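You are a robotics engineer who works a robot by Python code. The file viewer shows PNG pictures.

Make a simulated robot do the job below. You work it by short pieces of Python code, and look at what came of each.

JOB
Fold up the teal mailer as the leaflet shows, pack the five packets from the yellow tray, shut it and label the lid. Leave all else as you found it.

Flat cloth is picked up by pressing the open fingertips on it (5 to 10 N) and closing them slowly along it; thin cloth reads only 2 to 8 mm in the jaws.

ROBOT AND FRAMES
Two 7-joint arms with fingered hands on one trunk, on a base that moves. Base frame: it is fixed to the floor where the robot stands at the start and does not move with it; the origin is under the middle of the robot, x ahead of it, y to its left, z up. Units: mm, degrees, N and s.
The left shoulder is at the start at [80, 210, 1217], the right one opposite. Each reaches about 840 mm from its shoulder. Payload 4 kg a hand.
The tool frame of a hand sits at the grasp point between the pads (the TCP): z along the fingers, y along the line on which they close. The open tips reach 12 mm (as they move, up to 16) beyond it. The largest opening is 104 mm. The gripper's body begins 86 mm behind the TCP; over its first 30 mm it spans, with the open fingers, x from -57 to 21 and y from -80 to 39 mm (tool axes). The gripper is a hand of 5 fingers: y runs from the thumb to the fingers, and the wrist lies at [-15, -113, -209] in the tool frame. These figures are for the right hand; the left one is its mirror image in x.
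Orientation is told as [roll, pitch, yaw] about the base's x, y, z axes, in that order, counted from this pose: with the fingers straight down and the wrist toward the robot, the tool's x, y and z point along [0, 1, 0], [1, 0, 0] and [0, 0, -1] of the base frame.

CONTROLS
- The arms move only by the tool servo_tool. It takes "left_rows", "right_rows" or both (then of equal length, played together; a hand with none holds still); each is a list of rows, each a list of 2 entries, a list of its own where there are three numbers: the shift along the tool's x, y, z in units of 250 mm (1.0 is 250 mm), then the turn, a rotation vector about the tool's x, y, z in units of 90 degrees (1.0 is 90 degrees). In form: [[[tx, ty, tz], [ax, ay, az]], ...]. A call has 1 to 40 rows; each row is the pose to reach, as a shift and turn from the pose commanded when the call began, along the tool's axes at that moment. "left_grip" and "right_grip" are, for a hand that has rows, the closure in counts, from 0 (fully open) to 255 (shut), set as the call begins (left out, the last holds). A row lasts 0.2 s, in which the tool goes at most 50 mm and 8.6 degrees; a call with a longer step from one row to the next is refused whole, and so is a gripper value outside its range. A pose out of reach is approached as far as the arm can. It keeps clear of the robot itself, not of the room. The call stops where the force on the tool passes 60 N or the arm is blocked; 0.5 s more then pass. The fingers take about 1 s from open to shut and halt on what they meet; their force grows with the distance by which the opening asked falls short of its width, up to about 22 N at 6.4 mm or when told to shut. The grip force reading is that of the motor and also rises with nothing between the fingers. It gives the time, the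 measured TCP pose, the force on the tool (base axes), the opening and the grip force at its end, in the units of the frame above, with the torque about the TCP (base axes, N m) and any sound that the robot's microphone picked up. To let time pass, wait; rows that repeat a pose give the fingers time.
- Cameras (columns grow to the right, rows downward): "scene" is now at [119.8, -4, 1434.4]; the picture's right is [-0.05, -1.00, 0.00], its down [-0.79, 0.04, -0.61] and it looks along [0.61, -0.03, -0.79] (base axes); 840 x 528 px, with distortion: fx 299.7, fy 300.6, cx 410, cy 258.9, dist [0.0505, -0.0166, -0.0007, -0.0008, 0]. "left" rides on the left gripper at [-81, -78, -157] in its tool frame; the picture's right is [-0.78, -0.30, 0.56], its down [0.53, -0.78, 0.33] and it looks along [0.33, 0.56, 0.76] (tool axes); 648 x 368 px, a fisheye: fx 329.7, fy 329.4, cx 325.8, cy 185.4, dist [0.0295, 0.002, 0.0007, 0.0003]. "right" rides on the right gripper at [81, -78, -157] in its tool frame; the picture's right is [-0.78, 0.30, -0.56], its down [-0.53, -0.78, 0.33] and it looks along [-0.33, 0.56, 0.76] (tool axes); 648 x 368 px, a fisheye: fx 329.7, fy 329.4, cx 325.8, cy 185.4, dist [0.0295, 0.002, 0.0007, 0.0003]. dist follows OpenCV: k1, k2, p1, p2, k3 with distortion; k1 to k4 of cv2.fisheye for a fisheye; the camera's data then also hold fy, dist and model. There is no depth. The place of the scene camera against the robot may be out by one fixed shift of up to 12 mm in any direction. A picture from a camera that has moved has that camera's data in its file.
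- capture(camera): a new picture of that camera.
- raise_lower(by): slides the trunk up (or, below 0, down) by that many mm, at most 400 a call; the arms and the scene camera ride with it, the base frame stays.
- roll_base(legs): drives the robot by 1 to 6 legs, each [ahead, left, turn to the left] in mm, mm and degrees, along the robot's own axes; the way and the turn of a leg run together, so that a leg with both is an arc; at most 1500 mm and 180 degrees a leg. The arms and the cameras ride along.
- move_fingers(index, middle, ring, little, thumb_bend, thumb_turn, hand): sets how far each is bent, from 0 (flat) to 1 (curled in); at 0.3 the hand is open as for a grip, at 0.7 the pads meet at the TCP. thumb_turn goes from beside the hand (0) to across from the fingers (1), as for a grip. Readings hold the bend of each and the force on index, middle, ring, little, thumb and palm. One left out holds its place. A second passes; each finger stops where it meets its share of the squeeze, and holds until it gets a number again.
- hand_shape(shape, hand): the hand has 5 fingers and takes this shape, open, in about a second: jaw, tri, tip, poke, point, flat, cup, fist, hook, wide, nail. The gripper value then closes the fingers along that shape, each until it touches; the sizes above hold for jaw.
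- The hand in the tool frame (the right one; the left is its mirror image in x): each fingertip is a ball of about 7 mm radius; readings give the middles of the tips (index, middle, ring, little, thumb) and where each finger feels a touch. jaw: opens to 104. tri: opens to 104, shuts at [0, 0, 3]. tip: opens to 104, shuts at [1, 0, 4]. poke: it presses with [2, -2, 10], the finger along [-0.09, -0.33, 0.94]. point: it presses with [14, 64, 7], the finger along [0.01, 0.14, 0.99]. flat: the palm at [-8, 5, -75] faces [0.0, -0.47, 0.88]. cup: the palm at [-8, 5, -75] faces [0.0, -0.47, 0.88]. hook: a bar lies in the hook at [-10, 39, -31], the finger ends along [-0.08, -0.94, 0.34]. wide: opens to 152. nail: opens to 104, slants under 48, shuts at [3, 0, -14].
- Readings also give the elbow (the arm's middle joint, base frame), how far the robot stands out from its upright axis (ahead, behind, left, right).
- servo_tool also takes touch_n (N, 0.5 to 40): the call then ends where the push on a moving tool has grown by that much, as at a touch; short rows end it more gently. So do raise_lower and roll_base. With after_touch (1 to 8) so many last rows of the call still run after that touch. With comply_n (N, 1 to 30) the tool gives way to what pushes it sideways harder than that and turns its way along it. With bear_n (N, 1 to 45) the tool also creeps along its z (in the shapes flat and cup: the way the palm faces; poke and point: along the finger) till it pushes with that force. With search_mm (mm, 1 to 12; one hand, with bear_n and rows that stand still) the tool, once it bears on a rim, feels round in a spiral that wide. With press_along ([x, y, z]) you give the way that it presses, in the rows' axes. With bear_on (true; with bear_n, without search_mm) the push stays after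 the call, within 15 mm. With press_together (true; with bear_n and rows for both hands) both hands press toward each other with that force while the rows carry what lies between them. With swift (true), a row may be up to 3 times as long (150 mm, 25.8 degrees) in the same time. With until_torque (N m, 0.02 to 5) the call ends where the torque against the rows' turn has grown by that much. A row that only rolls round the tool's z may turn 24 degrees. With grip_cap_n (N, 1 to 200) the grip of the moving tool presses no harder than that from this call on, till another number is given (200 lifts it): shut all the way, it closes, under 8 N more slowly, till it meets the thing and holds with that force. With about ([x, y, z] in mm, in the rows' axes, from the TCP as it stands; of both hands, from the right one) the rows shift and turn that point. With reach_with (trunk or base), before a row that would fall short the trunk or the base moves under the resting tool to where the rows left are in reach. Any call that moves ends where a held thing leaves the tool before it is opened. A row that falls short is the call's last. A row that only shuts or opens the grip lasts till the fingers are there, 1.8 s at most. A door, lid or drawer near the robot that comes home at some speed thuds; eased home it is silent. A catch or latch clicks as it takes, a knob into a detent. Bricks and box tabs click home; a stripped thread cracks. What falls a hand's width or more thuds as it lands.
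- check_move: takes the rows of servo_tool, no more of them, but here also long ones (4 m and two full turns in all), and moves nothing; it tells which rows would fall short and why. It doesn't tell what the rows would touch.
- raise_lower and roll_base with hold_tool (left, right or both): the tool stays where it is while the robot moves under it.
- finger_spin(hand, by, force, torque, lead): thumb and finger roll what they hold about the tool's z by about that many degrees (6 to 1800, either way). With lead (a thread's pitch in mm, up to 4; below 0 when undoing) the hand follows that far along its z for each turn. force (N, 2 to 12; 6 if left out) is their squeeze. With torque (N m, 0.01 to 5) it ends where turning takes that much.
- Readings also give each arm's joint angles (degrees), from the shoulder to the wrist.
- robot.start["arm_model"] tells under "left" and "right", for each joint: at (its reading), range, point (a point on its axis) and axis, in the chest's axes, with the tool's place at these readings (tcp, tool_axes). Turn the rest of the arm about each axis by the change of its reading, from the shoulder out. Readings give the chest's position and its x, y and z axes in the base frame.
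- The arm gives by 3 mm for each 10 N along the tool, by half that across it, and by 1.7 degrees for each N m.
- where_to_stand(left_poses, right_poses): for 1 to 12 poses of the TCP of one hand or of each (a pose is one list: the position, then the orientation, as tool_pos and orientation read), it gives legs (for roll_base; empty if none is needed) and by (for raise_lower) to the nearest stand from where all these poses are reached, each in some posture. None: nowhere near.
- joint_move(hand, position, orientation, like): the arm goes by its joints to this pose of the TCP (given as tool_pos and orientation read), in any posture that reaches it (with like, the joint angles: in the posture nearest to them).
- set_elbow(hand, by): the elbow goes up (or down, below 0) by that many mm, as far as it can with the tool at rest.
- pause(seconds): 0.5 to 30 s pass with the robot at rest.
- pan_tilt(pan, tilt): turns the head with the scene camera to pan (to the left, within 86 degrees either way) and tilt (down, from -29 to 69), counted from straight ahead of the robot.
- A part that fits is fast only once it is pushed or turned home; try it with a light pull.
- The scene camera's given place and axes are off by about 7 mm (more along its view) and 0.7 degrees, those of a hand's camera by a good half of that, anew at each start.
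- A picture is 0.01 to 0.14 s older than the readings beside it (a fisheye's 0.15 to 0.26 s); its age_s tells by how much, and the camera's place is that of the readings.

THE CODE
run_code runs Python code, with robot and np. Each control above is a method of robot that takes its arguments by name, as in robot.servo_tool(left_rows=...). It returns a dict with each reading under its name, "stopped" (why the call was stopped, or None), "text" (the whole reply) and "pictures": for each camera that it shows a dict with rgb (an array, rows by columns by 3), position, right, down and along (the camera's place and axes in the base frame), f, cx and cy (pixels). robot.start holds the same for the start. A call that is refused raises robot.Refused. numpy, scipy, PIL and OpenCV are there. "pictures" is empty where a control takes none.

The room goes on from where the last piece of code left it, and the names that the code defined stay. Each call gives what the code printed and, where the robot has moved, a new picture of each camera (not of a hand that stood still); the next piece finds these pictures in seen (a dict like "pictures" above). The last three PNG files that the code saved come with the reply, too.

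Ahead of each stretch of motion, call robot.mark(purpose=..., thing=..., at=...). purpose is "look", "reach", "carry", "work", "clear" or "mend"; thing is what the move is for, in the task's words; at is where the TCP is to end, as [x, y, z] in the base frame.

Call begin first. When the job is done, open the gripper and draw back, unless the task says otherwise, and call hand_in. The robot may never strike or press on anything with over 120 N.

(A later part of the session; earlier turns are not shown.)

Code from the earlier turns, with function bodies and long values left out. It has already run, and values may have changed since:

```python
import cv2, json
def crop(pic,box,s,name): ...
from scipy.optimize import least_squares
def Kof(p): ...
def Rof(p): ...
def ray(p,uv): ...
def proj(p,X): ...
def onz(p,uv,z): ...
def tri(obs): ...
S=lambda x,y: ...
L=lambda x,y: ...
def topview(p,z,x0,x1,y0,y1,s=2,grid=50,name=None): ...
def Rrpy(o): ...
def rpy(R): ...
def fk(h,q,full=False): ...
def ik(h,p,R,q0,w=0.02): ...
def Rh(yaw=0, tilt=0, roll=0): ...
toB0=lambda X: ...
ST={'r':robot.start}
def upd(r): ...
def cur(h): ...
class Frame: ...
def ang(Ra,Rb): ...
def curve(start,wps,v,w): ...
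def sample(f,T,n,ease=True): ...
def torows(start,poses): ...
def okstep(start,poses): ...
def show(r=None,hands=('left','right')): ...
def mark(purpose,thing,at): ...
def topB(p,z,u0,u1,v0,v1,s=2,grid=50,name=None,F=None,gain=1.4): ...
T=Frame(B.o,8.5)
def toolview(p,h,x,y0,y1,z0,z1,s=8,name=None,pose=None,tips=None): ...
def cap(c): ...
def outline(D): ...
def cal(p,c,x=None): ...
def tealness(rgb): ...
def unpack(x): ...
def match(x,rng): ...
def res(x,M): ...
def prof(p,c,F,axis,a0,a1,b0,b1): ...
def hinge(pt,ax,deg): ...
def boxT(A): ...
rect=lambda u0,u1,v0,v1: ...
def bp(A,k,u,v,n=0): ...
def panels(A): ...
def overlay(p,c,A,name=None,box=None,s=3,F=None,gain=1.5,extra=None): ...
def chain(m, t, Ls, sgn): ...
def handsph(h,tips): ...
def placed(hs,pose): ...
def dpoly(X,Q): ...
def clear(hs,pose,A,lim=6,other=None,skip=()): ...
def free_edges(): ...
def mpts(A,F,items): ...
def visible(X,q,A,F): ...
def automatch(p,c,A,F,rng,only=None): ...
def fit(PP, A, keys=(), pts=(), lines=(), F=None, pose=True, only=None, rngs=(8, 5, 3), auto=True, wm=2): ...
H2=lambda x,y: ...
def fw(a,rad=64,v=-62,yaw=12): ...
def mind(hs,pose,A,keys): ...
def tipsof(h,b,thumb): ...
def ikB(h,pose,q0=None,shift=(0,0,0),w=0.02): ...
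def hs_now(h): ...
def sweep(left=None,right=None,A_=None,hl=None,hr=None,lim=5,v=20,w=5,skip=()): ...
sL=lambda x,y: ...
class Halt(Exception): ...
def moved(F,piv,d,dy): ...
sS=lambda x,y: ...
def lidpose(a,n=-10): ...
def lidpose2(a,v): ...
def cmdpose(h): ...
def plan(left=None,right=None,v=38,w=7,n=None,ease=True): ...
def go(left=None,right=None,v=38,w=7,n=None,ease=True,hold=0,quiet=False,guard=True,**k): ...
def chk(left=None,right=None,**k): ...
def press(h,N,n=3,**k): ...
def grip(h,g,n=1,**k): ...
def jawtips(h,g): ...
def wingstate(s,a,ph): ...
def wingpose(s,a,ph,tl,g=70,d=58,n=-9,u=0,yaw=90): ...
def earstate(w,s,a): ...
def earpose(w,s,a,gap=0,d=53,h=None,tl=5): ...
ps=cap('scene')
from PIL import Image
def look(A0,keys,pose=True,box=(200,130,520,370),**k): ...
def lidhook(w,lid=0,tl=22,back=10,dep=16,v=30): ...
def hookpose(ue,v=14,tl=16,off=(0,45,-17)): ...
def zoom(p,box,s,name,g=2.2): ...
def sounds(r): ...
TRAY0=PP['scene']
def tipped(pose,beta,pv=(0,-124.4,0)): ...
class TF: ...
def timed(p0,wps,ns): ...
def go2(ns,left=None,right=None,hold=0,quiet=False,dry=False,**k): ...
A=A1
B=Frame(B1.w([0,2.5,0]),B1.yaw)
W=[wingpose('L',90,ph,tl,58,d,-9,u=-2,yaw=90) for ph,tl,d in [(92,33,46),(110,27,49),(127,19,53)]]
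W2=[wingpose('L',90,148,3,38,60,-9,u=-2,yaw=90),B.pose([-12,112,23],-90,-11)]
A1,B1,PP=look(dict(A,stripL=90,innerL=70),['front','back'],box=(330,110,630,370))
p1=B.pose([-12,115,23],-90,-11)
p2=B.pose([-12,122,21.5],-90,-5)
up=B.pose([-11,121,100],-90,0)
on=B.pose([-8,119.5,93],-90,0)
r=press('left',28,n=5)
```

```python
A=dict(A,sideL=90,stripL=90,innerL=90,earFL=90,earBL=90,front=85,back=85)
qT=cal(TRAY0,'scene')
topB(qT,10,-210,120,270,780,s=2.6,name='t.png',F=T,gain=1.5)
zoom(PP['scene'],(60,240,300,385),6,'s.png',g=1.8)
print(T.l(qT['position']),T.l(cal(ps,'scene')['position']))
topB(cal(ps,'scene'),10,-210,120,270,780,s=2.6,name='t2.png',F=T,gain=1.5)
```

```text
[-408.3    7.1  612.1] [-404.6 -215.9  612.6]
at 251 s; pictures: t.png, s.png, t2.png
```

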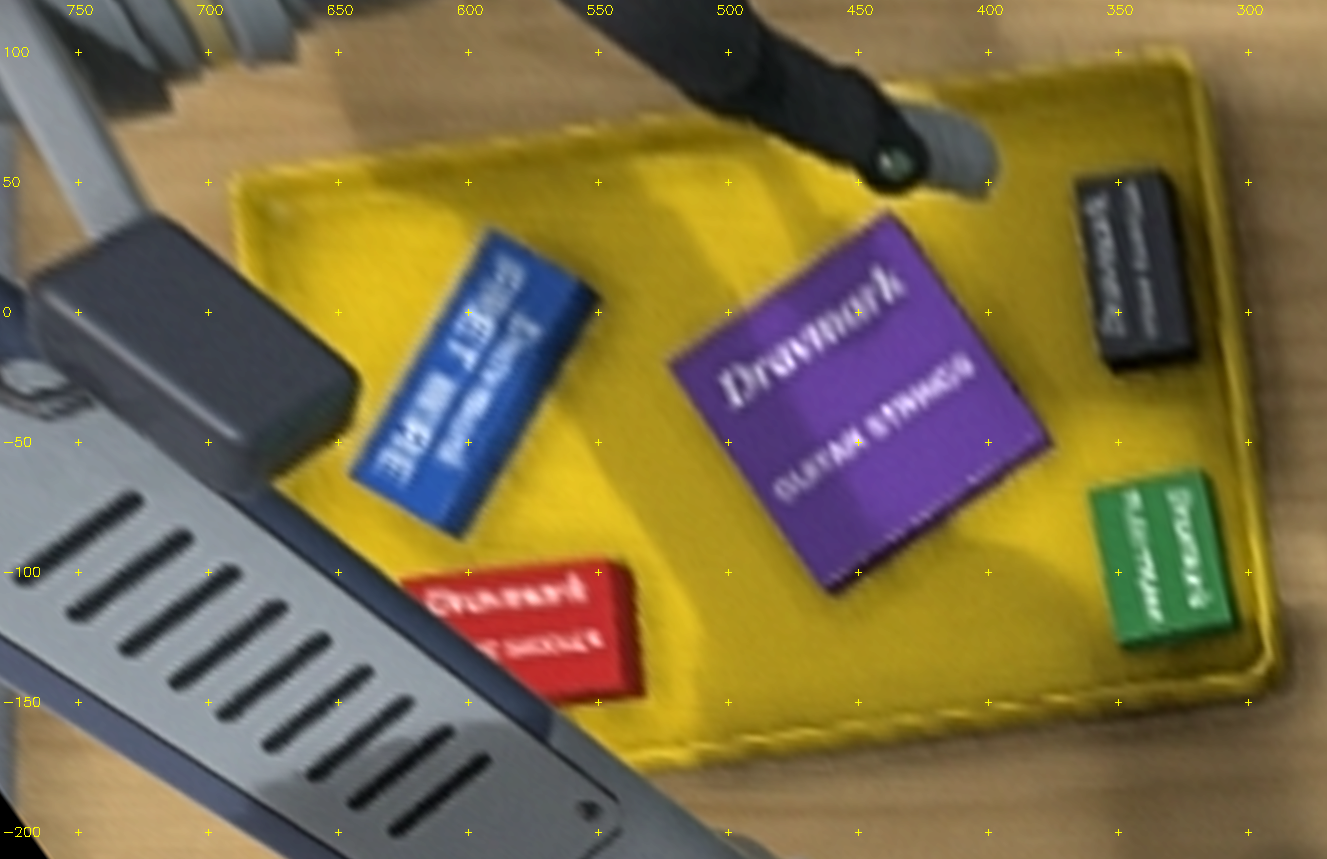

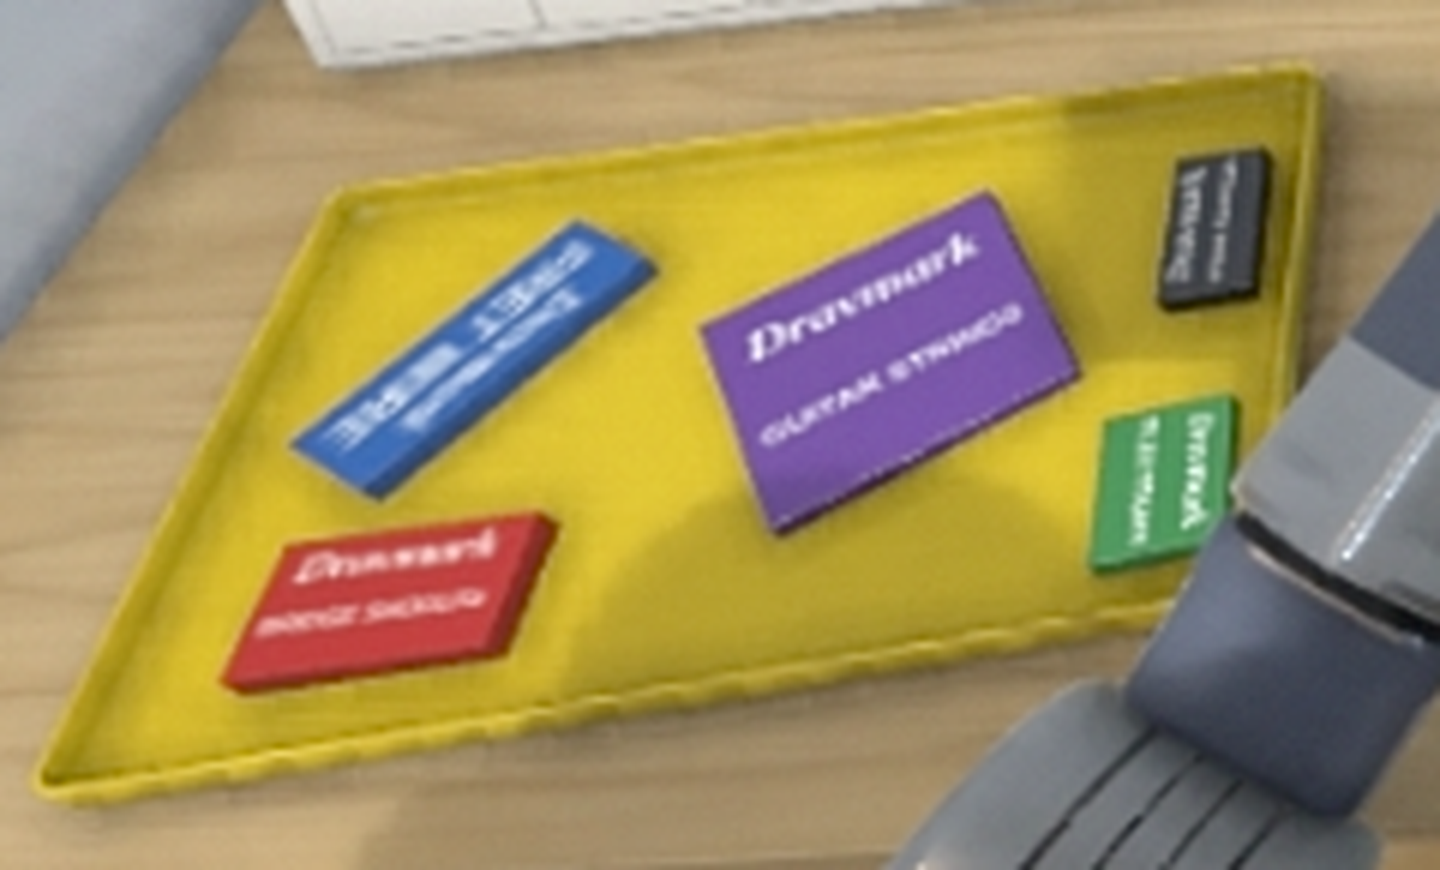

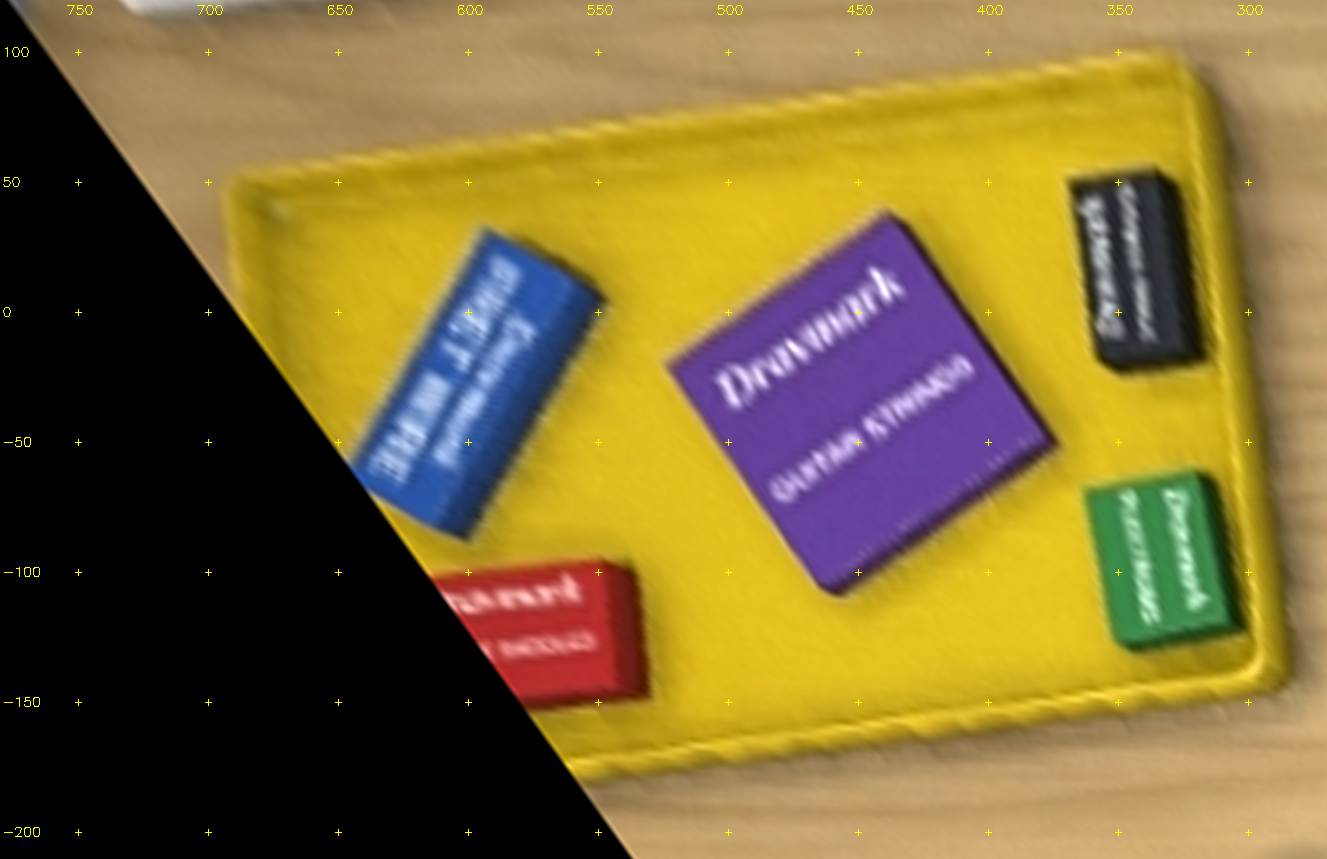

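```python
def cub(x,z0=2.5):
    cx,cy,ya,L,W_,h=x; c,s=np.cos(np.radians(ya)),np.sin(np.radians(ya))
    return np.array([[cx+a*L/2*c-b*W_/2*s,cy+a*L/2*s+b*W_/2*c,z0+k*h] for k in (0,1) for a,b in ((1,1),(1,-1),(-1,-1),(-1,1))])
PK={'purple':[-34,449,35,102,102,8],'blue':[-27,599,-30,107,45,8],'red':[-127,581,96,82,50,12],'black':[15,342,8.5,70,33,12],'green':[-95,333,9,60,44,10]}
def yel(im):
    im=im.astype(float); return (np.minimum(im[...,0],im[...,1]*1.1)-im[...,2])
def pkfit(k,pics,z0=2.5,x0=None,fixdim=False):
    x=np.array(x0 if x0 is not None else PK[k],float); xi=x.copy()
    from scipy.ndimage import map_coordinates
    for rng in (4,2.5):
        M=[]
        for q in pics:
            Y=yel(q['rgb']); uv=proj(q,T.w(cub(x,z0))); hull=cv2.convexHull(uv.astype(np.float32),returnPoints=False).ravel(); c=uv.mean(0)
            for i,j in zip(hull,np.roll(hull,-1)):
                d=uv[j]-uv[i]; Ln=np.linalg.norm(d)
                if Ln<7: continue
                n=np.array([d[1],-d[0]])/Ln; n*=np.sign(n@(uv[i]-c))
                for t in np.linspace(.2,.8,6):
                    X=cub(x,z0); p=proj(q,T.w(X[i]*(1-t)+X[j]*t))[0]; sc=max(1,Ln/45); ts=np.linspace(-rng*sc,rng*sc,33); pp=p+ts[:,None]*n
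                    if pp.min()<1 or pp[:,0].max()>Y.shape[1]-2 or pp[:,1].max()>Y.shape[0]-2: continue
                    y=map_coordinates(Y,[pp[:,1],pp[:,0]],order=1); lo,hi=y[:4].mean(),y[-4:].mean()
                    if hi-lo<40: continue
                    e=ts[np.argmax(y>(lo+hi)/2)]; M.append((q,i,j,t,p+e*n,n))
        def rs(x):
            X=cub(x,z0); return np.r_[[(proj(q,T.w(X[i]*(1-t)+X[j]*t))[0]-p)@n for q,i,j,t,p,n in M],(x-xi)*([.02,.02,.02,3,3,3] if fixdim else [.02,.02,.02,.05,.05,.1])]
        s=least_squares(rs,x,loss='soft_l1'); x=s.x
    print(k,x.round(1),len(M),'rms %.2f'%np.sqrt(np.mean(s.fun**2))); return x
pics=[cal(TRAY0,'scene'),cal(ps,'scene'),cal(PP['scene'],'scene')]
for k in PK: PK[k]=pkfit(k,pics)
for ub in (-60,-30):
    F=Frame(T.w([ub,5,0]),T.yaw); print('u',ub)
    for nm,h,p in (('purple','left',F.pose([-5,30,14],-90,0)),('blue','left',F.pose([0,30,22],-8,0)),('small','left',F.pose([0,-62,14],-8,0)),('tuck0','right',F.pose([80,-20,275],0,15)),('tuck1','right',F.pose([32,-20,222],0,70)),('flap0','left',F.pose([60,175,150],-40,35)),('flap1','left',F.pose([30,130,150],-80,35)),('push','right',F.pose([-75,0,115],0,35)),('push2','right',F.pose([-75,0,115],0,15)),('slide','right',F.pose([-84,-6,47],3,4))):
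        q,e=ikB(h,p,np.array([10,20,0,100,20,-90,-20.])); print('  ',nm,np.round(q),round(float(e),1))
for nm,p in (('purple',T.pose([-34,449,14],-55,0)),('purple',T.pose([-34,449,14],35,0)),('blue',T.pose([-27,599,14],60,0)),('red',T.pose([-127,581,14],6,0)),('black',T.pose([15,342,14],8,0)),('green',T.pose([-95,333,14],9,0))):
    q,e=ikB('left',p,np.array([10,20,0,100,20,-90,-20.])); print(nm,np.round(q),round(float(e),1))
print(robot.start['arm_model']['left'].keys() if isinstance(robot.start['arm_model']['left'],dict) else '')
print(str(robot.start['arm_model']['left'])[:900])
```

```text
purple [-33.7 451.2  34.6 103.5 104.4   9.1] 72 rms 0.12
blue [-26.8 599.3 -30.  110.7  38.9  11.2] 68 rms 0.13
red [-124.8  580.4   96.1   80.3   50.2   11. ] 54 rms 0.08
black [ 16.4 343.4   8.4  68.7  33.9  11.9] 66 rms 0.06
green [-94.7 333.2  11.3  58.   43.1  11.3] 65 rms 0.10
u -60
   purple [ -2.  29. -11.  76.  42. -94. -71.] 0.0
   blue [-14.  14. -16.  98. -10. -77.  22.] 0.0
   small [-26.  23. -19.  86. -14. -78.  37.] 0.0
   tuck0 [ -19.   49.  -13.   99.  -15. -101.   23.] 0.0
   tuck1 [ -19.   -2.  -22.  105. -101.  -40.   89.] 0.1
   flap0 [ 14.  16.   8. 101.  58. -75. -55.] 0.0
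   flap1 [  10.   34.   11.   76.   70. -107.  -75.] 0.0
   push [-25.  -8. -33. 116. -64. -67.  59.] 0.0
   push2 [-24.   8. -29. 119. -36. -90.  42.] 0.0
   slide [-19.   4. -27. 113. -25. -85.  38.] 0.0
u -30
   purple [ -3.  34. -10.  68.  42. -93. -73.] 0.0
   blue [-14.  19. -14.  92.  -8. -76.  21.] 0.0
   small [-26.  27. -17.  80. -13. -75.  35.] 0.0
   tuck0 [-18.  52. -12.  93. -14. -97.  22.] 0.0
   tuck1 [ -9.   3. -30. 101. -99. -39.  89.] 0.1
   flap0 [ 12.  21.   8.  94.  57. -74. -56.] 0.0
   flap1 [   9.   39.   12.   68.   67. -106.  -77.] 0.0
   push [-22.  -4. -32. 114. -59. -64.  56.] 0.0
   push2 [-22.  11. -26. 115. -32. -87.  40.] 0.0
   slide [-19.   8. -23. 109. -22. -83.  36.] 0.0
purple [ 41.  46.   3.  49.  35. -99. -93.] 0.0
purple [ 22.  21.  10.  87.  -6. -71.   3.] 0.0
blue [ 34.  39.   8.  62. -17. -65.  20.] 0.0
red [ 50.  32.  15.  72.  23. -83. -57.] 0.0
black [ 16.  23.   4.  85.   6. -71. -13.] 0.0
green [ 18.   3.   7. 107.  10. -75. -16.] 0.0
dict_keys(['at', 'range', 'point', 'axis', 'slides', 'tcp', 'tool_axes'])
{'at': [1.8, 22.92, 1.38, 128.71, 1.56, -114.6, -2.12], 'range': [[-107.0, 107.0], [-66.0, 124.0], [-147.0, 147.0], [2.0, 147.0], [-164.0, 164.0], [-115.0, 115.0], [-172.0, 172.0]], 'point': [[77.3, 209.7, 70.3], [77.4, 209.7, 0.3], [112.7, 210.8, -82.5], [176.4, 212.4, -283.6], [204.2, 214.7, -189.6], [300.5, 221.6, -9.9], [342.8, 221.6, -65.6]], 'axis': [[-0.0021, -0.0002, 1.0], [0.0314, -0.9995, -0.0002], [-0.3912, -0.0125, 0.9202], [0.0535, -0.9985, 0.0092], [-0.4723, -0.0334, -0.8808], [0.0295, -0.9993, 0.0221], [-0.6044, -0.0002, 0.7967]], 'slides': [False, False, False, False, False, False, False], 'tcp': [414.7, 206.6, -218.7], 'tool_axes': [[0.0, 1.0, 0.0003], [1.0, 0.0, 0.0032], [0.0032, 0.0003, -1.0]]}
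at 251 s; pictures: none, as the robot has not moved
```

```python
pl,Rl=cur('left'); pr,Rr=cur('right')
Bn=Frame(T.w([-50,5,0]),T.yaw+2.5)
def carry(pose,F0,F1,dz=0): return F1.w(F0.l(pose[0]))+[0,0,dz],F1.R@F0.R.T@pose[1]
Bm=Frame((B.o+Bn.o)/2,(B.yaw+Bn.yaw)/2+0.5)
Rw=[(pr+[0,0,2.5],Rr),carry((pr,Rr),B,Bm,3),carry((pr,Rr),B,Bn,2)]
Lw=[(pl+B.R@[0,14,26],Rl),T.pose([-62,250,128],-72,0),T.pose([-40,440,95],-55.4,0)]
ps_=go2([2,6,7],left=Lw,right=Rw,dry=True)
mark('carry','mailer',Rw[-1][0])
go2([2,6,7],left=Lw,right=Rw,left_grip=0)
mark('reach','purple packet',T.w([-34,451,14]))
upd(robot.hand_shape(shape='wide',hand='left')); show(hands=['left']); print(ST['r']['left_fingertips'])
B=Frame(Bn.o,Bn.yaw-2)
PP={'scene':cap('scene'),'right':cap('right'),'left':cap('left')}
A,B=fit({k:PP[k] for k in('scene','right')},A,['back','lid'])
def pkover(p,c,name,s=2,box=None,z0=2.5):
    q=cal(p,c); im=overlay(p,c,None,box=box,s=s); box=box or (0,0)
    for k,x in PK.items():
        X=T.w(cub(x,z0))
        for i,j in [(0,1),(1,2),(2,3),(3,0),(4,5),(5,6),(6,7),(7,4),(0,4),(1,5),(2,6),(3,7)]:
            W_=np.linspace(X[i],X[j],14); W_=W_[(W_-q['position'])@q['along']>10]
            if len(W_):
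                for uv in (proj(q,W_)+.5-box[:2])*s: cv2.circle(im,(int(uv[0]),int(uv[1])),1,(255,255,255),-1)
    Image.fromarray(im).save(name)
pkover(PP['left'],'left','l.png'); overlay(PP['scene'],'scene',A,'s.png',box=(270,110,570,370),s=3)
```

```text
t 255.7 stopped: None
left B [ -9.2 548.6  97.5] rpyB [ -0.1   0.9 -51.6] F [0.9 0.  0. ] gap 101.6 ff [0.0, 0.1, 0.0, 0.0, 0.1, 0.0]
   idx [ 21.7 499.1  93.1] mid [ 35.2 509.1  93. ] thumb [-45.7 594.4  96.3] q [  60.   53.  -35.   63.   65. -100.  -74.]
right B [-66.2  94.8  46.7] rpyB [ 0.  -4.2 10.4] F [-0.3 -2.6  5.3] gap 0.0 ff [15.2, 3.7, 1.0, 0.0, 20.0, 0.1]
   idx [-64.7 101.8  42.6] mid [-60.2  85.   42.6] thumb [-74.2  93.5  43.8] q [-24.   3. -16. 114. -22. -81.  31.]
  >> right_touch: [[7.6, -1.1, 3.6], [-9.8, -2.1, 4.5], [-26.0, -4.3, -1.4], -, [1.0, -4.2, 1.4]]
t 256.6 stopped: None
left B [ -9.3 548.9  97.8] rpyB [ -0.1   0.9 -51.6] F [-0.4 -0.4  0.4] gap 150.1 ff [0.0, 0.1, 0.0, 0.0, 0.0, 0.0]
   idx [ 35.9 481.6 109.8] mid [ 49.8 492.1 107.9] thumb [-61.2 613.6 112.8] q [  60.   53.  -35.   63.   65. -100.  -74.]
  >> right_touch: [[7.1, -0.6, 4.7], [-9.7, -2.9, 3.8], [-27.1, -4.6, -1.5], -, [-0.4, -3.8, 2.5]]
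[[-6.4, 80.6, -13.3], [11.0, 81.0, -11.4], [28.2, 80.3, -14.6], [44.2, 71.8, -32.3], [-0.5, -83.2, -13.7]]
fit: shift [-0.1 -0.8 -0.5] T pose [-50.1   4.2] -0.0 {'back': 84, 'lid': 4} n {'scene': 60, 'right': 15} rms 0.38 []
at 257 s; pictures: scene, right, left, l.png, s.png
```

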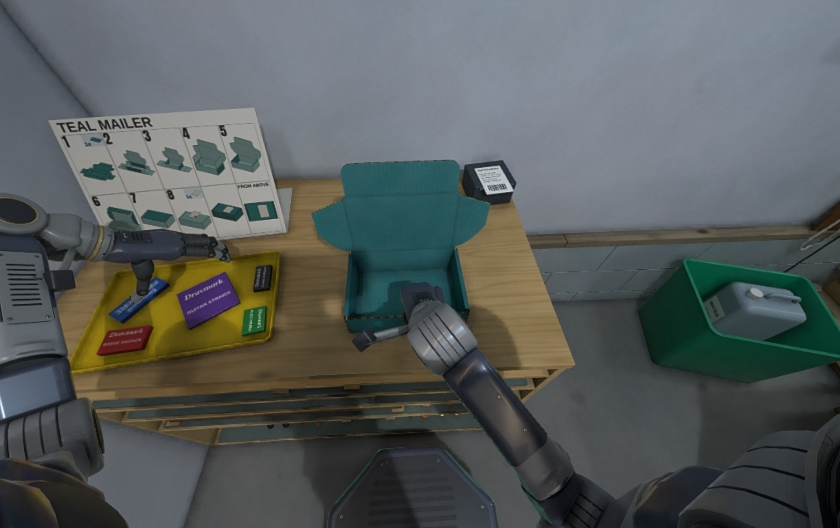

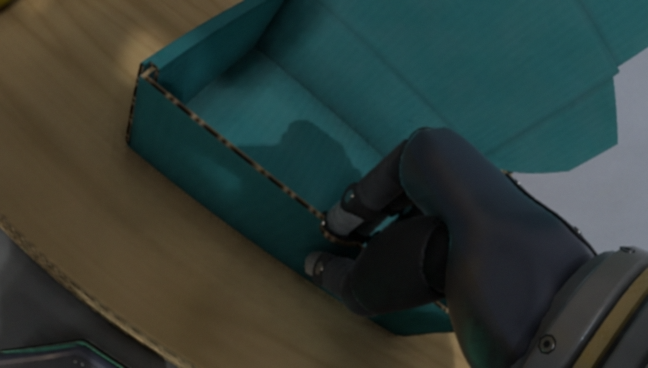

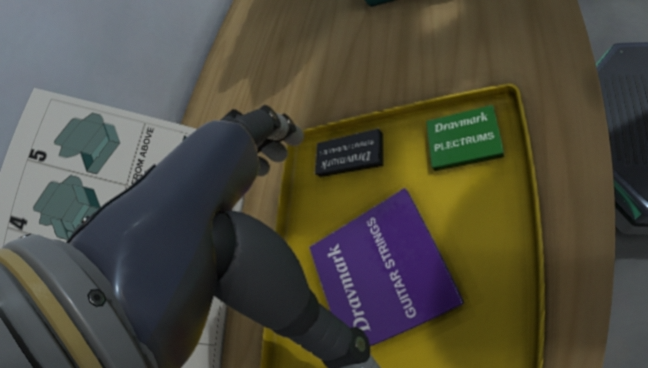

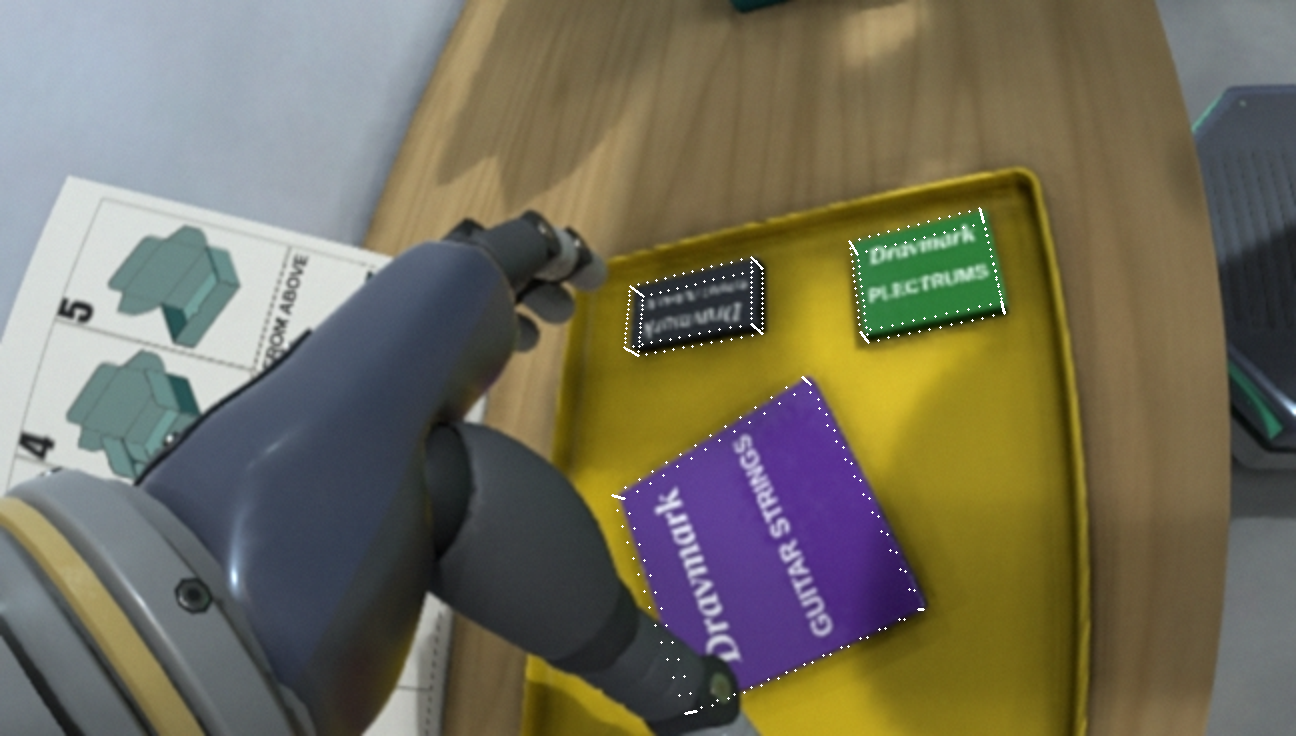

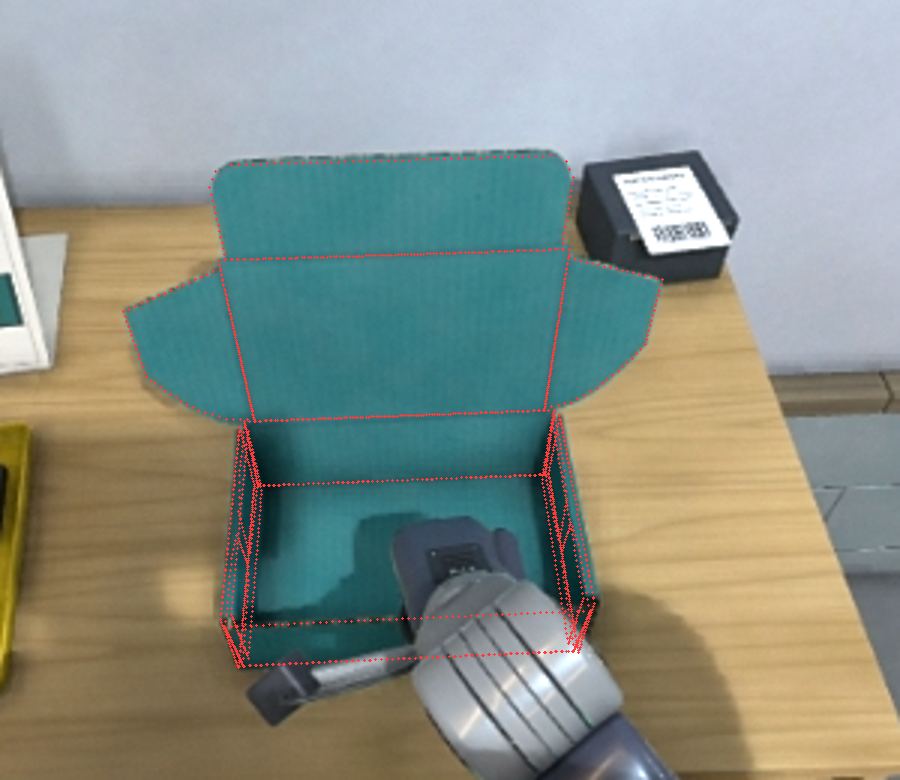

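```python
LP1=cal(PP['left'],'left'); SC1=PP['scene']
for k in ('purple','black','green'): PK[k]=pkfit(k,[LP1,cal(PP['scene'],'scene'),pics[0]])
def cnt(g): return int(round(255*(1-g/152.)))
def pkpose(k,yaw,z,dx=0,dy=0,tilt=0):
    x=PK[k]; return T.at([x[0],x[1],z],[dx,dy,0],yaw,tilt)
ya=PK['purple'][2]-90
g0=pkpose('purple',ya,15,dx=4,dy=1.5); g1=pkpose('purple',ya,45,dx=4,dy=1.5)
pr,Rr=cur('right')
Rw=[(pr+[0,0,3],Rr),(pr+[0,0,62],Rr),B.pose([-70,-130,160],14,15),B.pose([0,-290,175],32,30)]
sweep(right=Rw,hr=handsph('right',jawtips('right',50)))
mark('reach','purple packet',g0[0])
l0=cur('left')
go2([1,3,4,5],left=[(l0[0]+[0,0,-2],l0[1]),pkpose('purple',ya,70,4,1.5),pkpose('purple',ya,30,4,1.5),g0],right=Rw,left_grip=cnt(116),right_grip=120)
print(T.l(cur('left')[0]),ST['r']['left_fingertips'],[np.round(T.l(cur('left')[0]+cur('left')[1]@np.array(t)),1) for t in ST['r']['left_fingertips']])
```

```text
purple [-35.5 450.1  34.6 103.6 104.3   9.1] 70 rms 0.43
black [ 14.7 343.1   8.6  68.6  33.6  11.8] 78 rms 0.30
green [-95.7 333.4  10.7  60.1  43.8  10.1] 68 rms 0.24
{'r:other': (355, '3/19', 'other:cam-cam')}
t 259.6 stopped: None
left B [ 12.6 444.1  14.7] rpyB [  0.1   0.1 -55.4] F [ 0.1 -0.   0.7] gap 116.0 ff [0.0, 0.0, 0.0, 0.0, 0.0, 0.1]
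   idx [ 45.  386.9  14.8] mid [ 58.5 396.5  13. ] thumb [-24.1 498.   17.2] q [ 59.  48. -36.  53.  63. -91. -85.]
right B [  -1.2 -289.2  175.7] rpyB [  0.3 -29.8  32.1] F [ 0.3 -0.1  0.5] gap 53.3 ff [0.1, 0.1, 0.0, 0.0, 0.0, 0.1]
   idx [  23.5 -266.9  189.6] mid [  31.1 -280.4  189.2] thumb [ -25.6 -304.4  156.1] q [ 23.  20.  22. 107.  57. -96. -54.]
[-37.5 448.3  14.7] [[-5.9, 65.5, -0.2], [10.7, 65.3, 1.6], [26.7, 66.5, -2.3], [43.6, 62.4, -23.0], [0.4, -65.2, -2.4]] [array([ -5.1, 391. ,  14.8]), array([  8.4, 400.6,  13. ]), array([ 22.3, 408.7,  16.9]), array([ 33.8, 421.6,  37.7]), array([-74.2, 502.2,  17.2])]
at 260 s; pictures: scene, right, left
```

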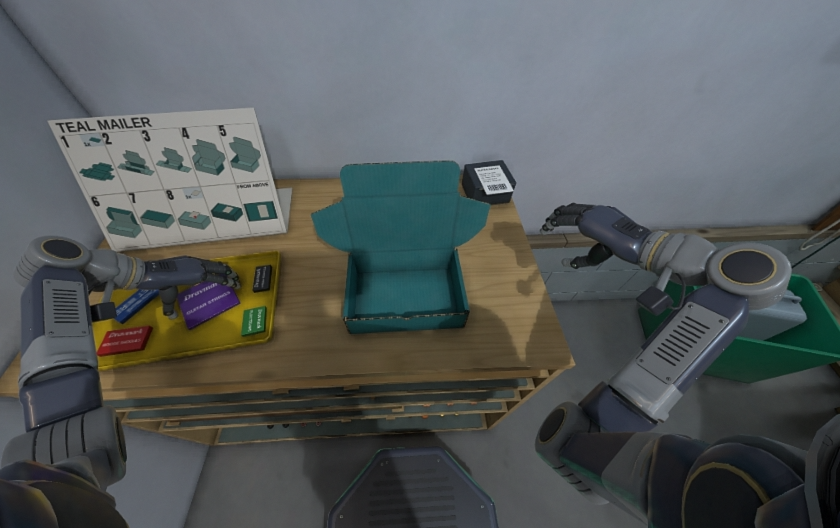

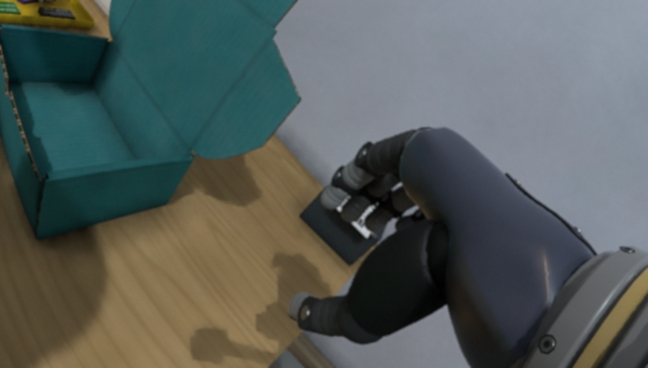

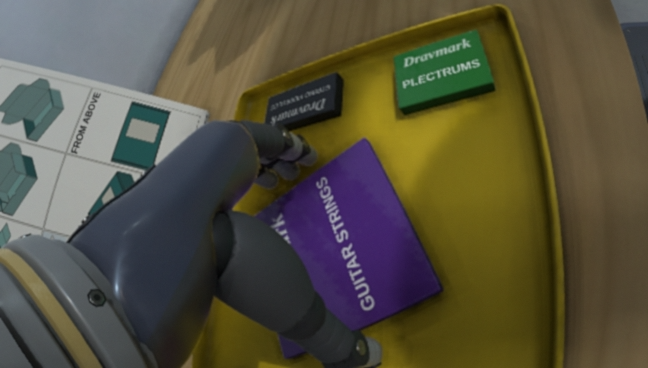

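```python
LP2=cal(seen['left'],'left'); RP1=cal(seen['right'],'right'); SC2=seen['scene']
for z0 in (1.5,3,4.5):
    print(z0); pkfit('green',[LP1,LP2,pics[0]],z0=z0); pkfit('purple',[LP1,LP2,pics[0]],z0=z0)
g0=pkpose('purple',ya,13.2,dx=4,dy=1.5,tilt=1.2)
r=go(left=[g0],n=1,hold=2,left_grip=255,grip_cap_n=18)
print(T.l(cur('left')[0]),[np.round(T.l(cur('left')[0]+cur('left')[1]@np.array(t)),1) for t in ST['r']['left_fingertips']],r['left_grasp_force'])
```

```text
1.5
green [-95.1 333.6  10.5  59.9  43.4  11.3] 91 rms 0.38
purple [-35.  450.2  34.8 102.6 104.1   9.7] 74 rms 0.73
3
green [-95.1 333.8  10.8  59.8  44.2   9.7] 87 rms 0.38
purple [-35.3 450.3  34.7 102.6 104.1   8.5] 73 rms 0.55
4.5
green [-95.2 334.   10.8  59.8  45.1   8. ] 86 rms 0.43
purple [-35.5 450.2  34.8 102.6 104.2   7. ] 73 rms 0.53
t 260.7 stopped: None
left B [  9.1 445.6  14.8] rpyB [  0.1  -1.5 -55.6] F [-0.4  1.2  2.7] gap 102.4 ff [4.2, 1.9, 1.3, 0.1, 8.6, 0.0]
   idx [ 36.  395.   12.6] mid [ 49.9 405.1  12.2] thumb [-24.2 494.2  10.9] q [ 59.  48. -35.  53.  64. -92. -86.]
  >> left_touch: [[-5.7, 50.6, 3.6], [11.2, 51.4, 3.5], [27.0, 52.1, 5.0], -, [-0.2, -53.0, 2.3]]
[-41.  449.7  14.8] [array([-14.1, 399.2,  12.6]), array([ -0.2, 409.3,  12.2]), array([ 13.1, 419.5,  16.4]), array([ 28.1, 426.2,  36.7]), array([-74.3, 498.3,  10.9])] 17.8
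at 261 s; pictures: scene, left
```

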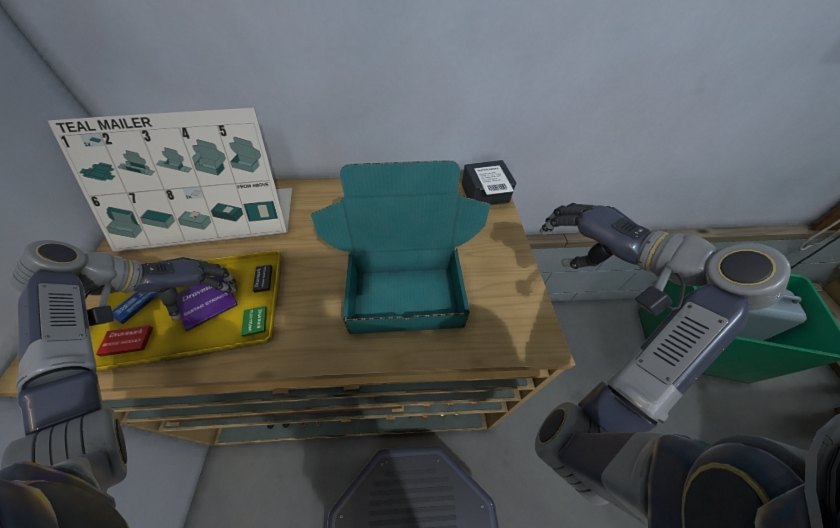

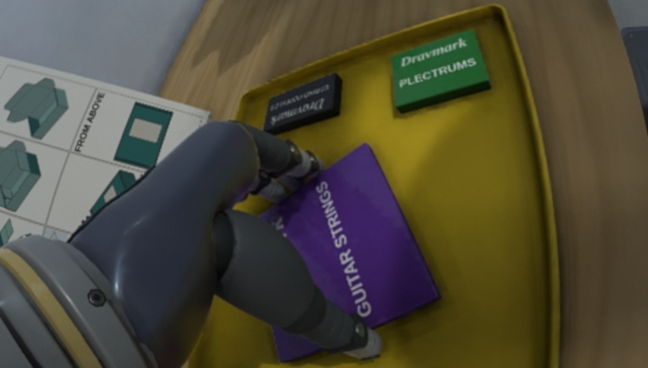

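```python
PPb={'scene':seen['scene'],'right':cap('right')}
A,B=fit(PPb,A,['back','lid','dustL'])
p0,R0_=cur('left'); tl0=1.4
def inbox(u,v,z,yaw,dx=0,dy=0,tilt=0): return B.at([u,v,z],[dx,dy,0],yaw,tilt)
W=[(p0+[0,0,14],R0_),T.pose([-48,415,72],-60,tl0),B.pose([-12,230,118],-78,tl0),inbox(-10,50,112,-88,4,-1,tl0),inbox(-10,24,62,-90,4,-1,tl0),inbox(-10,24,15.6,-90,4,-1,tl0)]
ns=[2,3,5,5,3,4]
ps_=go2(ns,left=W,dry=True)
hs=hs_now('left'); out={}
for i,p in enumerate(ps_['left']):
    for k,d in clear(hs,p,A,lim=10).items():
        if k not in out or d<out[k][0]: out[k]=(d,i)
print(out)
print(clear(handsph('left',jawtips('left',116)),W[-1],A,lim=10))
cs=np.array([[4+a*52,-1+b*52,12] for a in(-1,1) for b in(-1,1)])
print([(np.round(B.l(p+cs@R.T)[:,1].min()),np.round(B.l(p+cs@R.T)[:,1].max()),np.round(B.l(p+cs@R.T)[:,2].min())) for p,R in ps_['left']])
```

```text
fit: shift [-7.8 -1.6  0.8] T pose [-57.9   2.6] 0.8 {'back': 80, 'lid': 8, 'dustL': 7} n {'scene': 50, 'right': 16} rms 0.42 []
{'table:middle3': (6, 21), 'table:thumb3': (5, 21), 'base:index3': (4, 21), 'base:middle3': (3, 21), 'base:thumb3': (2, 21), 'base:ring3': (8, 21), 'table:index3': (6, 21)}
{'base:index3': 9, 'base:middle3': 8, 'base:thumb3': 6, 'table:thumb3': 9}
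[(np.float64(378.0), np.float64(522.0), np.float64(6.0)), (np.float64(378.0), np.float64(522.0), np.float64(15.0)), (np.float64(373.0), np.float64(516.0), np.float64(28.0)), (np.float64(360.0), np.float64(503.0), np.float64(44.0)), (np.float64(344.0), np.float64(486.0), np.float64(59.0)), (np.float64(321.0), np.float64(460.0), np.float64(71.0)), (np.float64(287.0), np.float64(424.0), np.float64(83.0)), (np.float64(248.0), np.float64(380.0), np.float64(94.0)), (np.float64(207.0), np.float64(335.0), np.float64(102.0)), (np.float64(170.0), np.float64(293.0), np.float64(105.0)), (np.float64(132.0), np.float64(251.0), np.float64(104.0)), (np.float64(90.0), np.float64(206.0), np.float64(104.0)), (np.float64(50.0), np.float64(162.0), np.float64(103.0)), (np.float64(17.0), np.float64(126.0), np.float64(101.0)), (np.float64(-4.0), np.float64(103.0), np.float64(99.0)), (np.float64(-16.0), np.float64(90.0), np.float64(88.0)), (np.float64(-25.0), np.float64(80.0), np.float64(67.0)), (np.float64(-28.0), np.float64(76.0), np.float64(49.0)), (np.float64(-28.0), np.float64(76.0), np.float64(34.0)), (np.float64(-28.0), np.float64(76.0), np.float64(19.0)), (np.float64(-28.0), np.float64(76.0), np.float64(7.0)), (np.float64(-28.0), np.float64(76.0), np.float64(2.0))]
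at 261 s; pictures: scene
```

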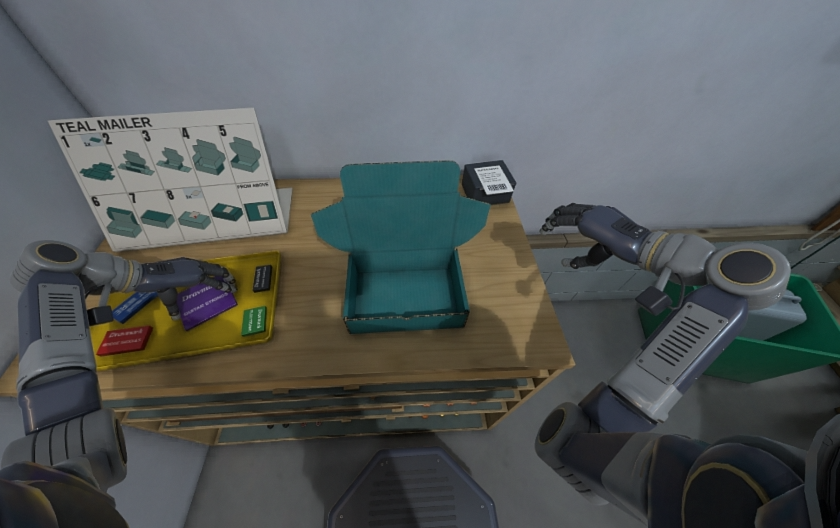

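```python
overlay(PPb['scene'],'scene',A,'s.png',box=(300,150,510,345),s=6)
overlay(PPb['right'],'right',A,'r.png',box=(0,0,324,260),s=4)
```

```text
at 261 s; pictures: s.png, r.png
```

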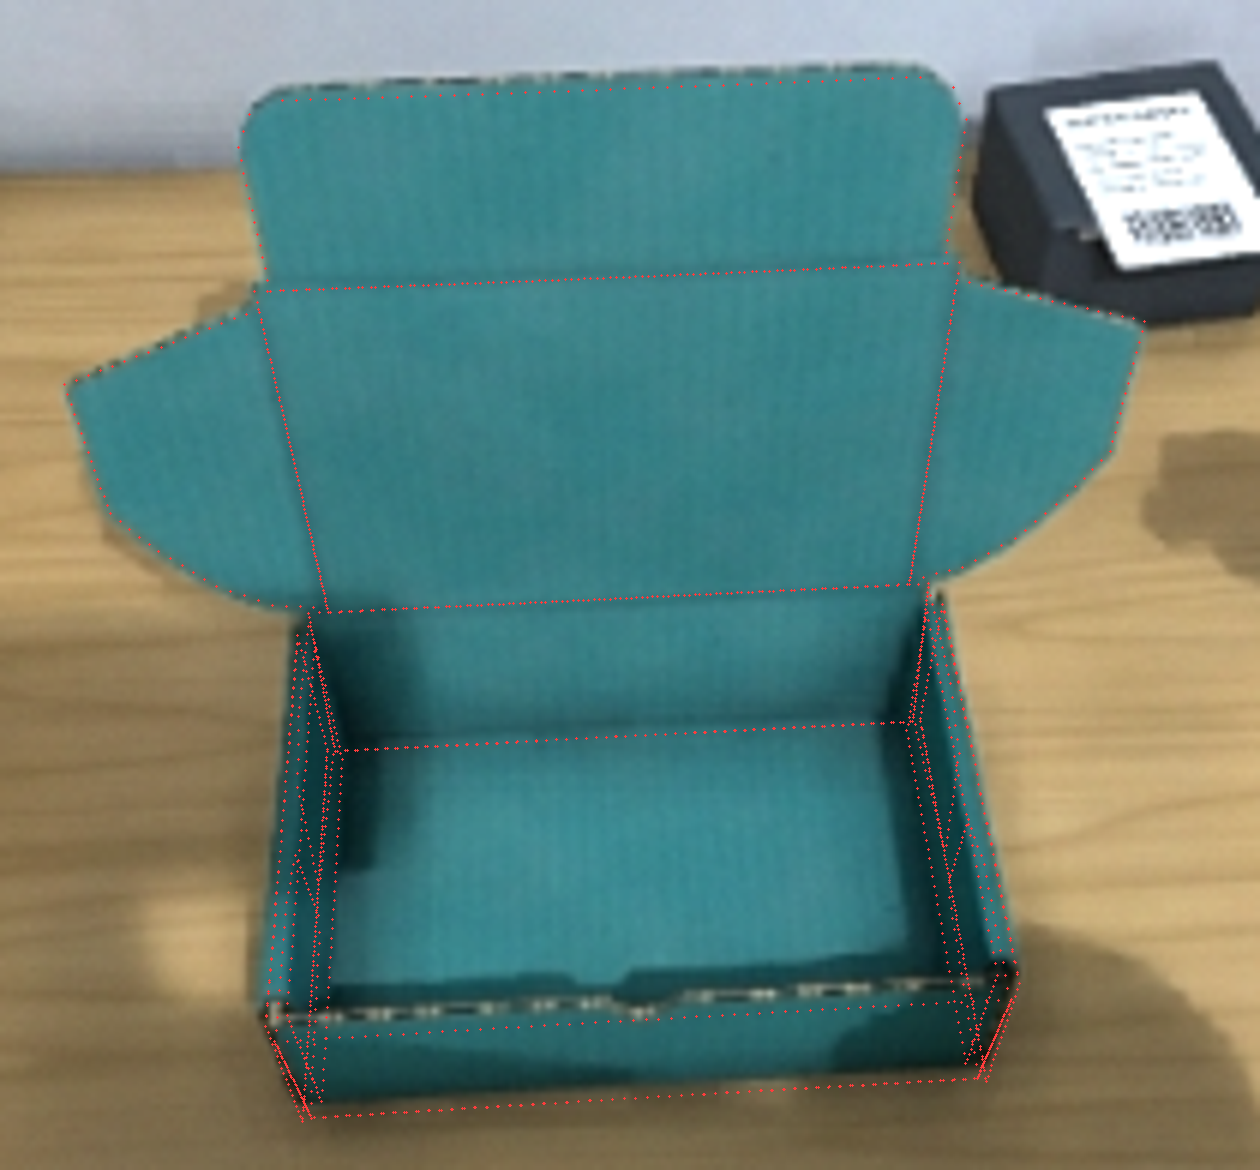

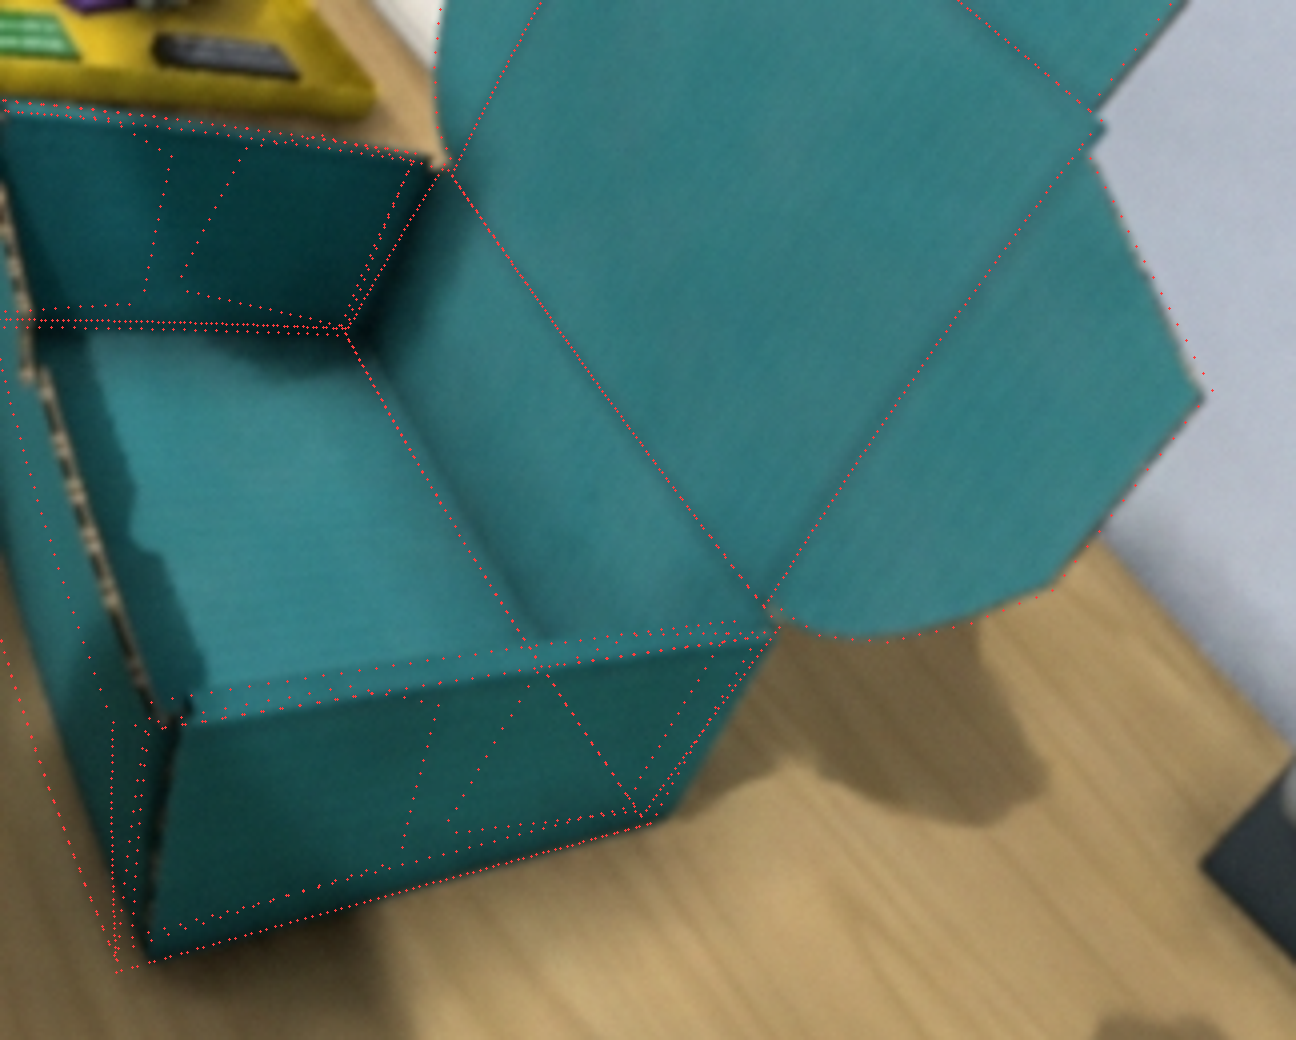

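```python
pts=[('right','sideR',(-80.5,-123),(36.5,238.3)),('right','sideR',(-80.5,-198.2),(44.5,180)),('right','sideR',(80.5,-123),(166.5,203)),('right','front',(-154.5,-119.8),(40.3,180)),
('scene','sideL',(-80.5,123),(350.3,333)),('scene','sideR',(-80.5,-123),(464.2,327.3)),('scene','front',(-154.5,119.8),(345.7,319.5)),('scene','front',(-154.5,-119.8),(465.8,313.7))]
A,B=fit(PPb,dict(A,back=85,lid=3),['back','lid','dustL','front'],pts=pts,F=Frame(T.w([-51,3,0]),T.yaw))
W=[(p0+[0,0,14],R0_),T.pose([-48,415,72],-60,tl0),B.pose([-12,230,118],-78,tl0),inbox(-10,48,112,-88,4,-1,tl0),inbox(-10,24,62,-90,4,-1,tl0),inbox(-10,24,15.8,-90,4,-1,tl0)]
mark('carry','purple packet',W[-1][0])
r=go2([2,3,5,5,3,5],left=W)
```

```text
fit: shift [ 0.2 -0.3  0.9] T pose [-50.8   2.7] 0.9 {'back': 84, 'lid': 6, 'dustL': 8, 'front': 87} n {'scene': 51, 'right': 16} rms 1.01 [-0.5  2.3  0.4  0.9  0.3  1.1 -0.7 -1.8 -0.1  0.4 -0.8 -0.8 -0.  -0.7  1.5 -2. ]
t 261.9 stopped: stopped in row 4 (left hand): the held thing left the tool; the commanded pose is now the measured one
left B [ 16.6 443.3  34.4] rpyB [  0.   -1.5 -56.7] F [-0.6  0.8 -0.5] gap 75.6 ff [0.0, 0.1, 0.0, 0.1, 0.0, 0.0]
   idx [ 36.4 402.7  32. ] mid [ 47.8 416.6  31.4] thumb [ -8.2 482.   30.9] q [ 59.  48. -34.  56.  64. -94. -83.]
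Traceback (most recent call last):
  File "code113", line 7, in <module>
    r=go2([2,3,5,5,3,5],left=W)
  File "code101", line 19, in go2
    if ('out of reach' in r['text']) or (r['stopped'] and not('touch_n' in k or 'until_torque' in k)): raise Halt(str(r['stopped'])+r['text'][-500:])
                                                                                                       ^^^^^^^^^^^^^^^^^^^^^^^^^^^^^^^^^^^^^^^^^^^^^^
Halt: stopped in row 4 (left hand): the held thing left the tool; the commanded pose is now the measured one6.3, -53.4]
right_elbow: [371.0, -241.6, 909.8]
left joints allow a turn about the tool's z of: [80.0, -250.0]
trunk travel left (down, up): [-572.0, 268.0]
robot x, y, heading: [171.8, -31.4, 8.9]
stands out: [567.0, 270.0, 605.0, 473.0]
chest position: [173.9, -32.3, 1196.6]
chest axes: [[0.9883, 0.1524, -0.0024], [-0.1524, 0.9883, -0.0009], [0.0022, 0.0013, 1.0]]
head pan, tilt: [-2.9, 52.5]
stopped in row 4 (left hand): the held thing left the tool; the commanded pose is now the measured one
at 262 s; pictures: scene, left
```

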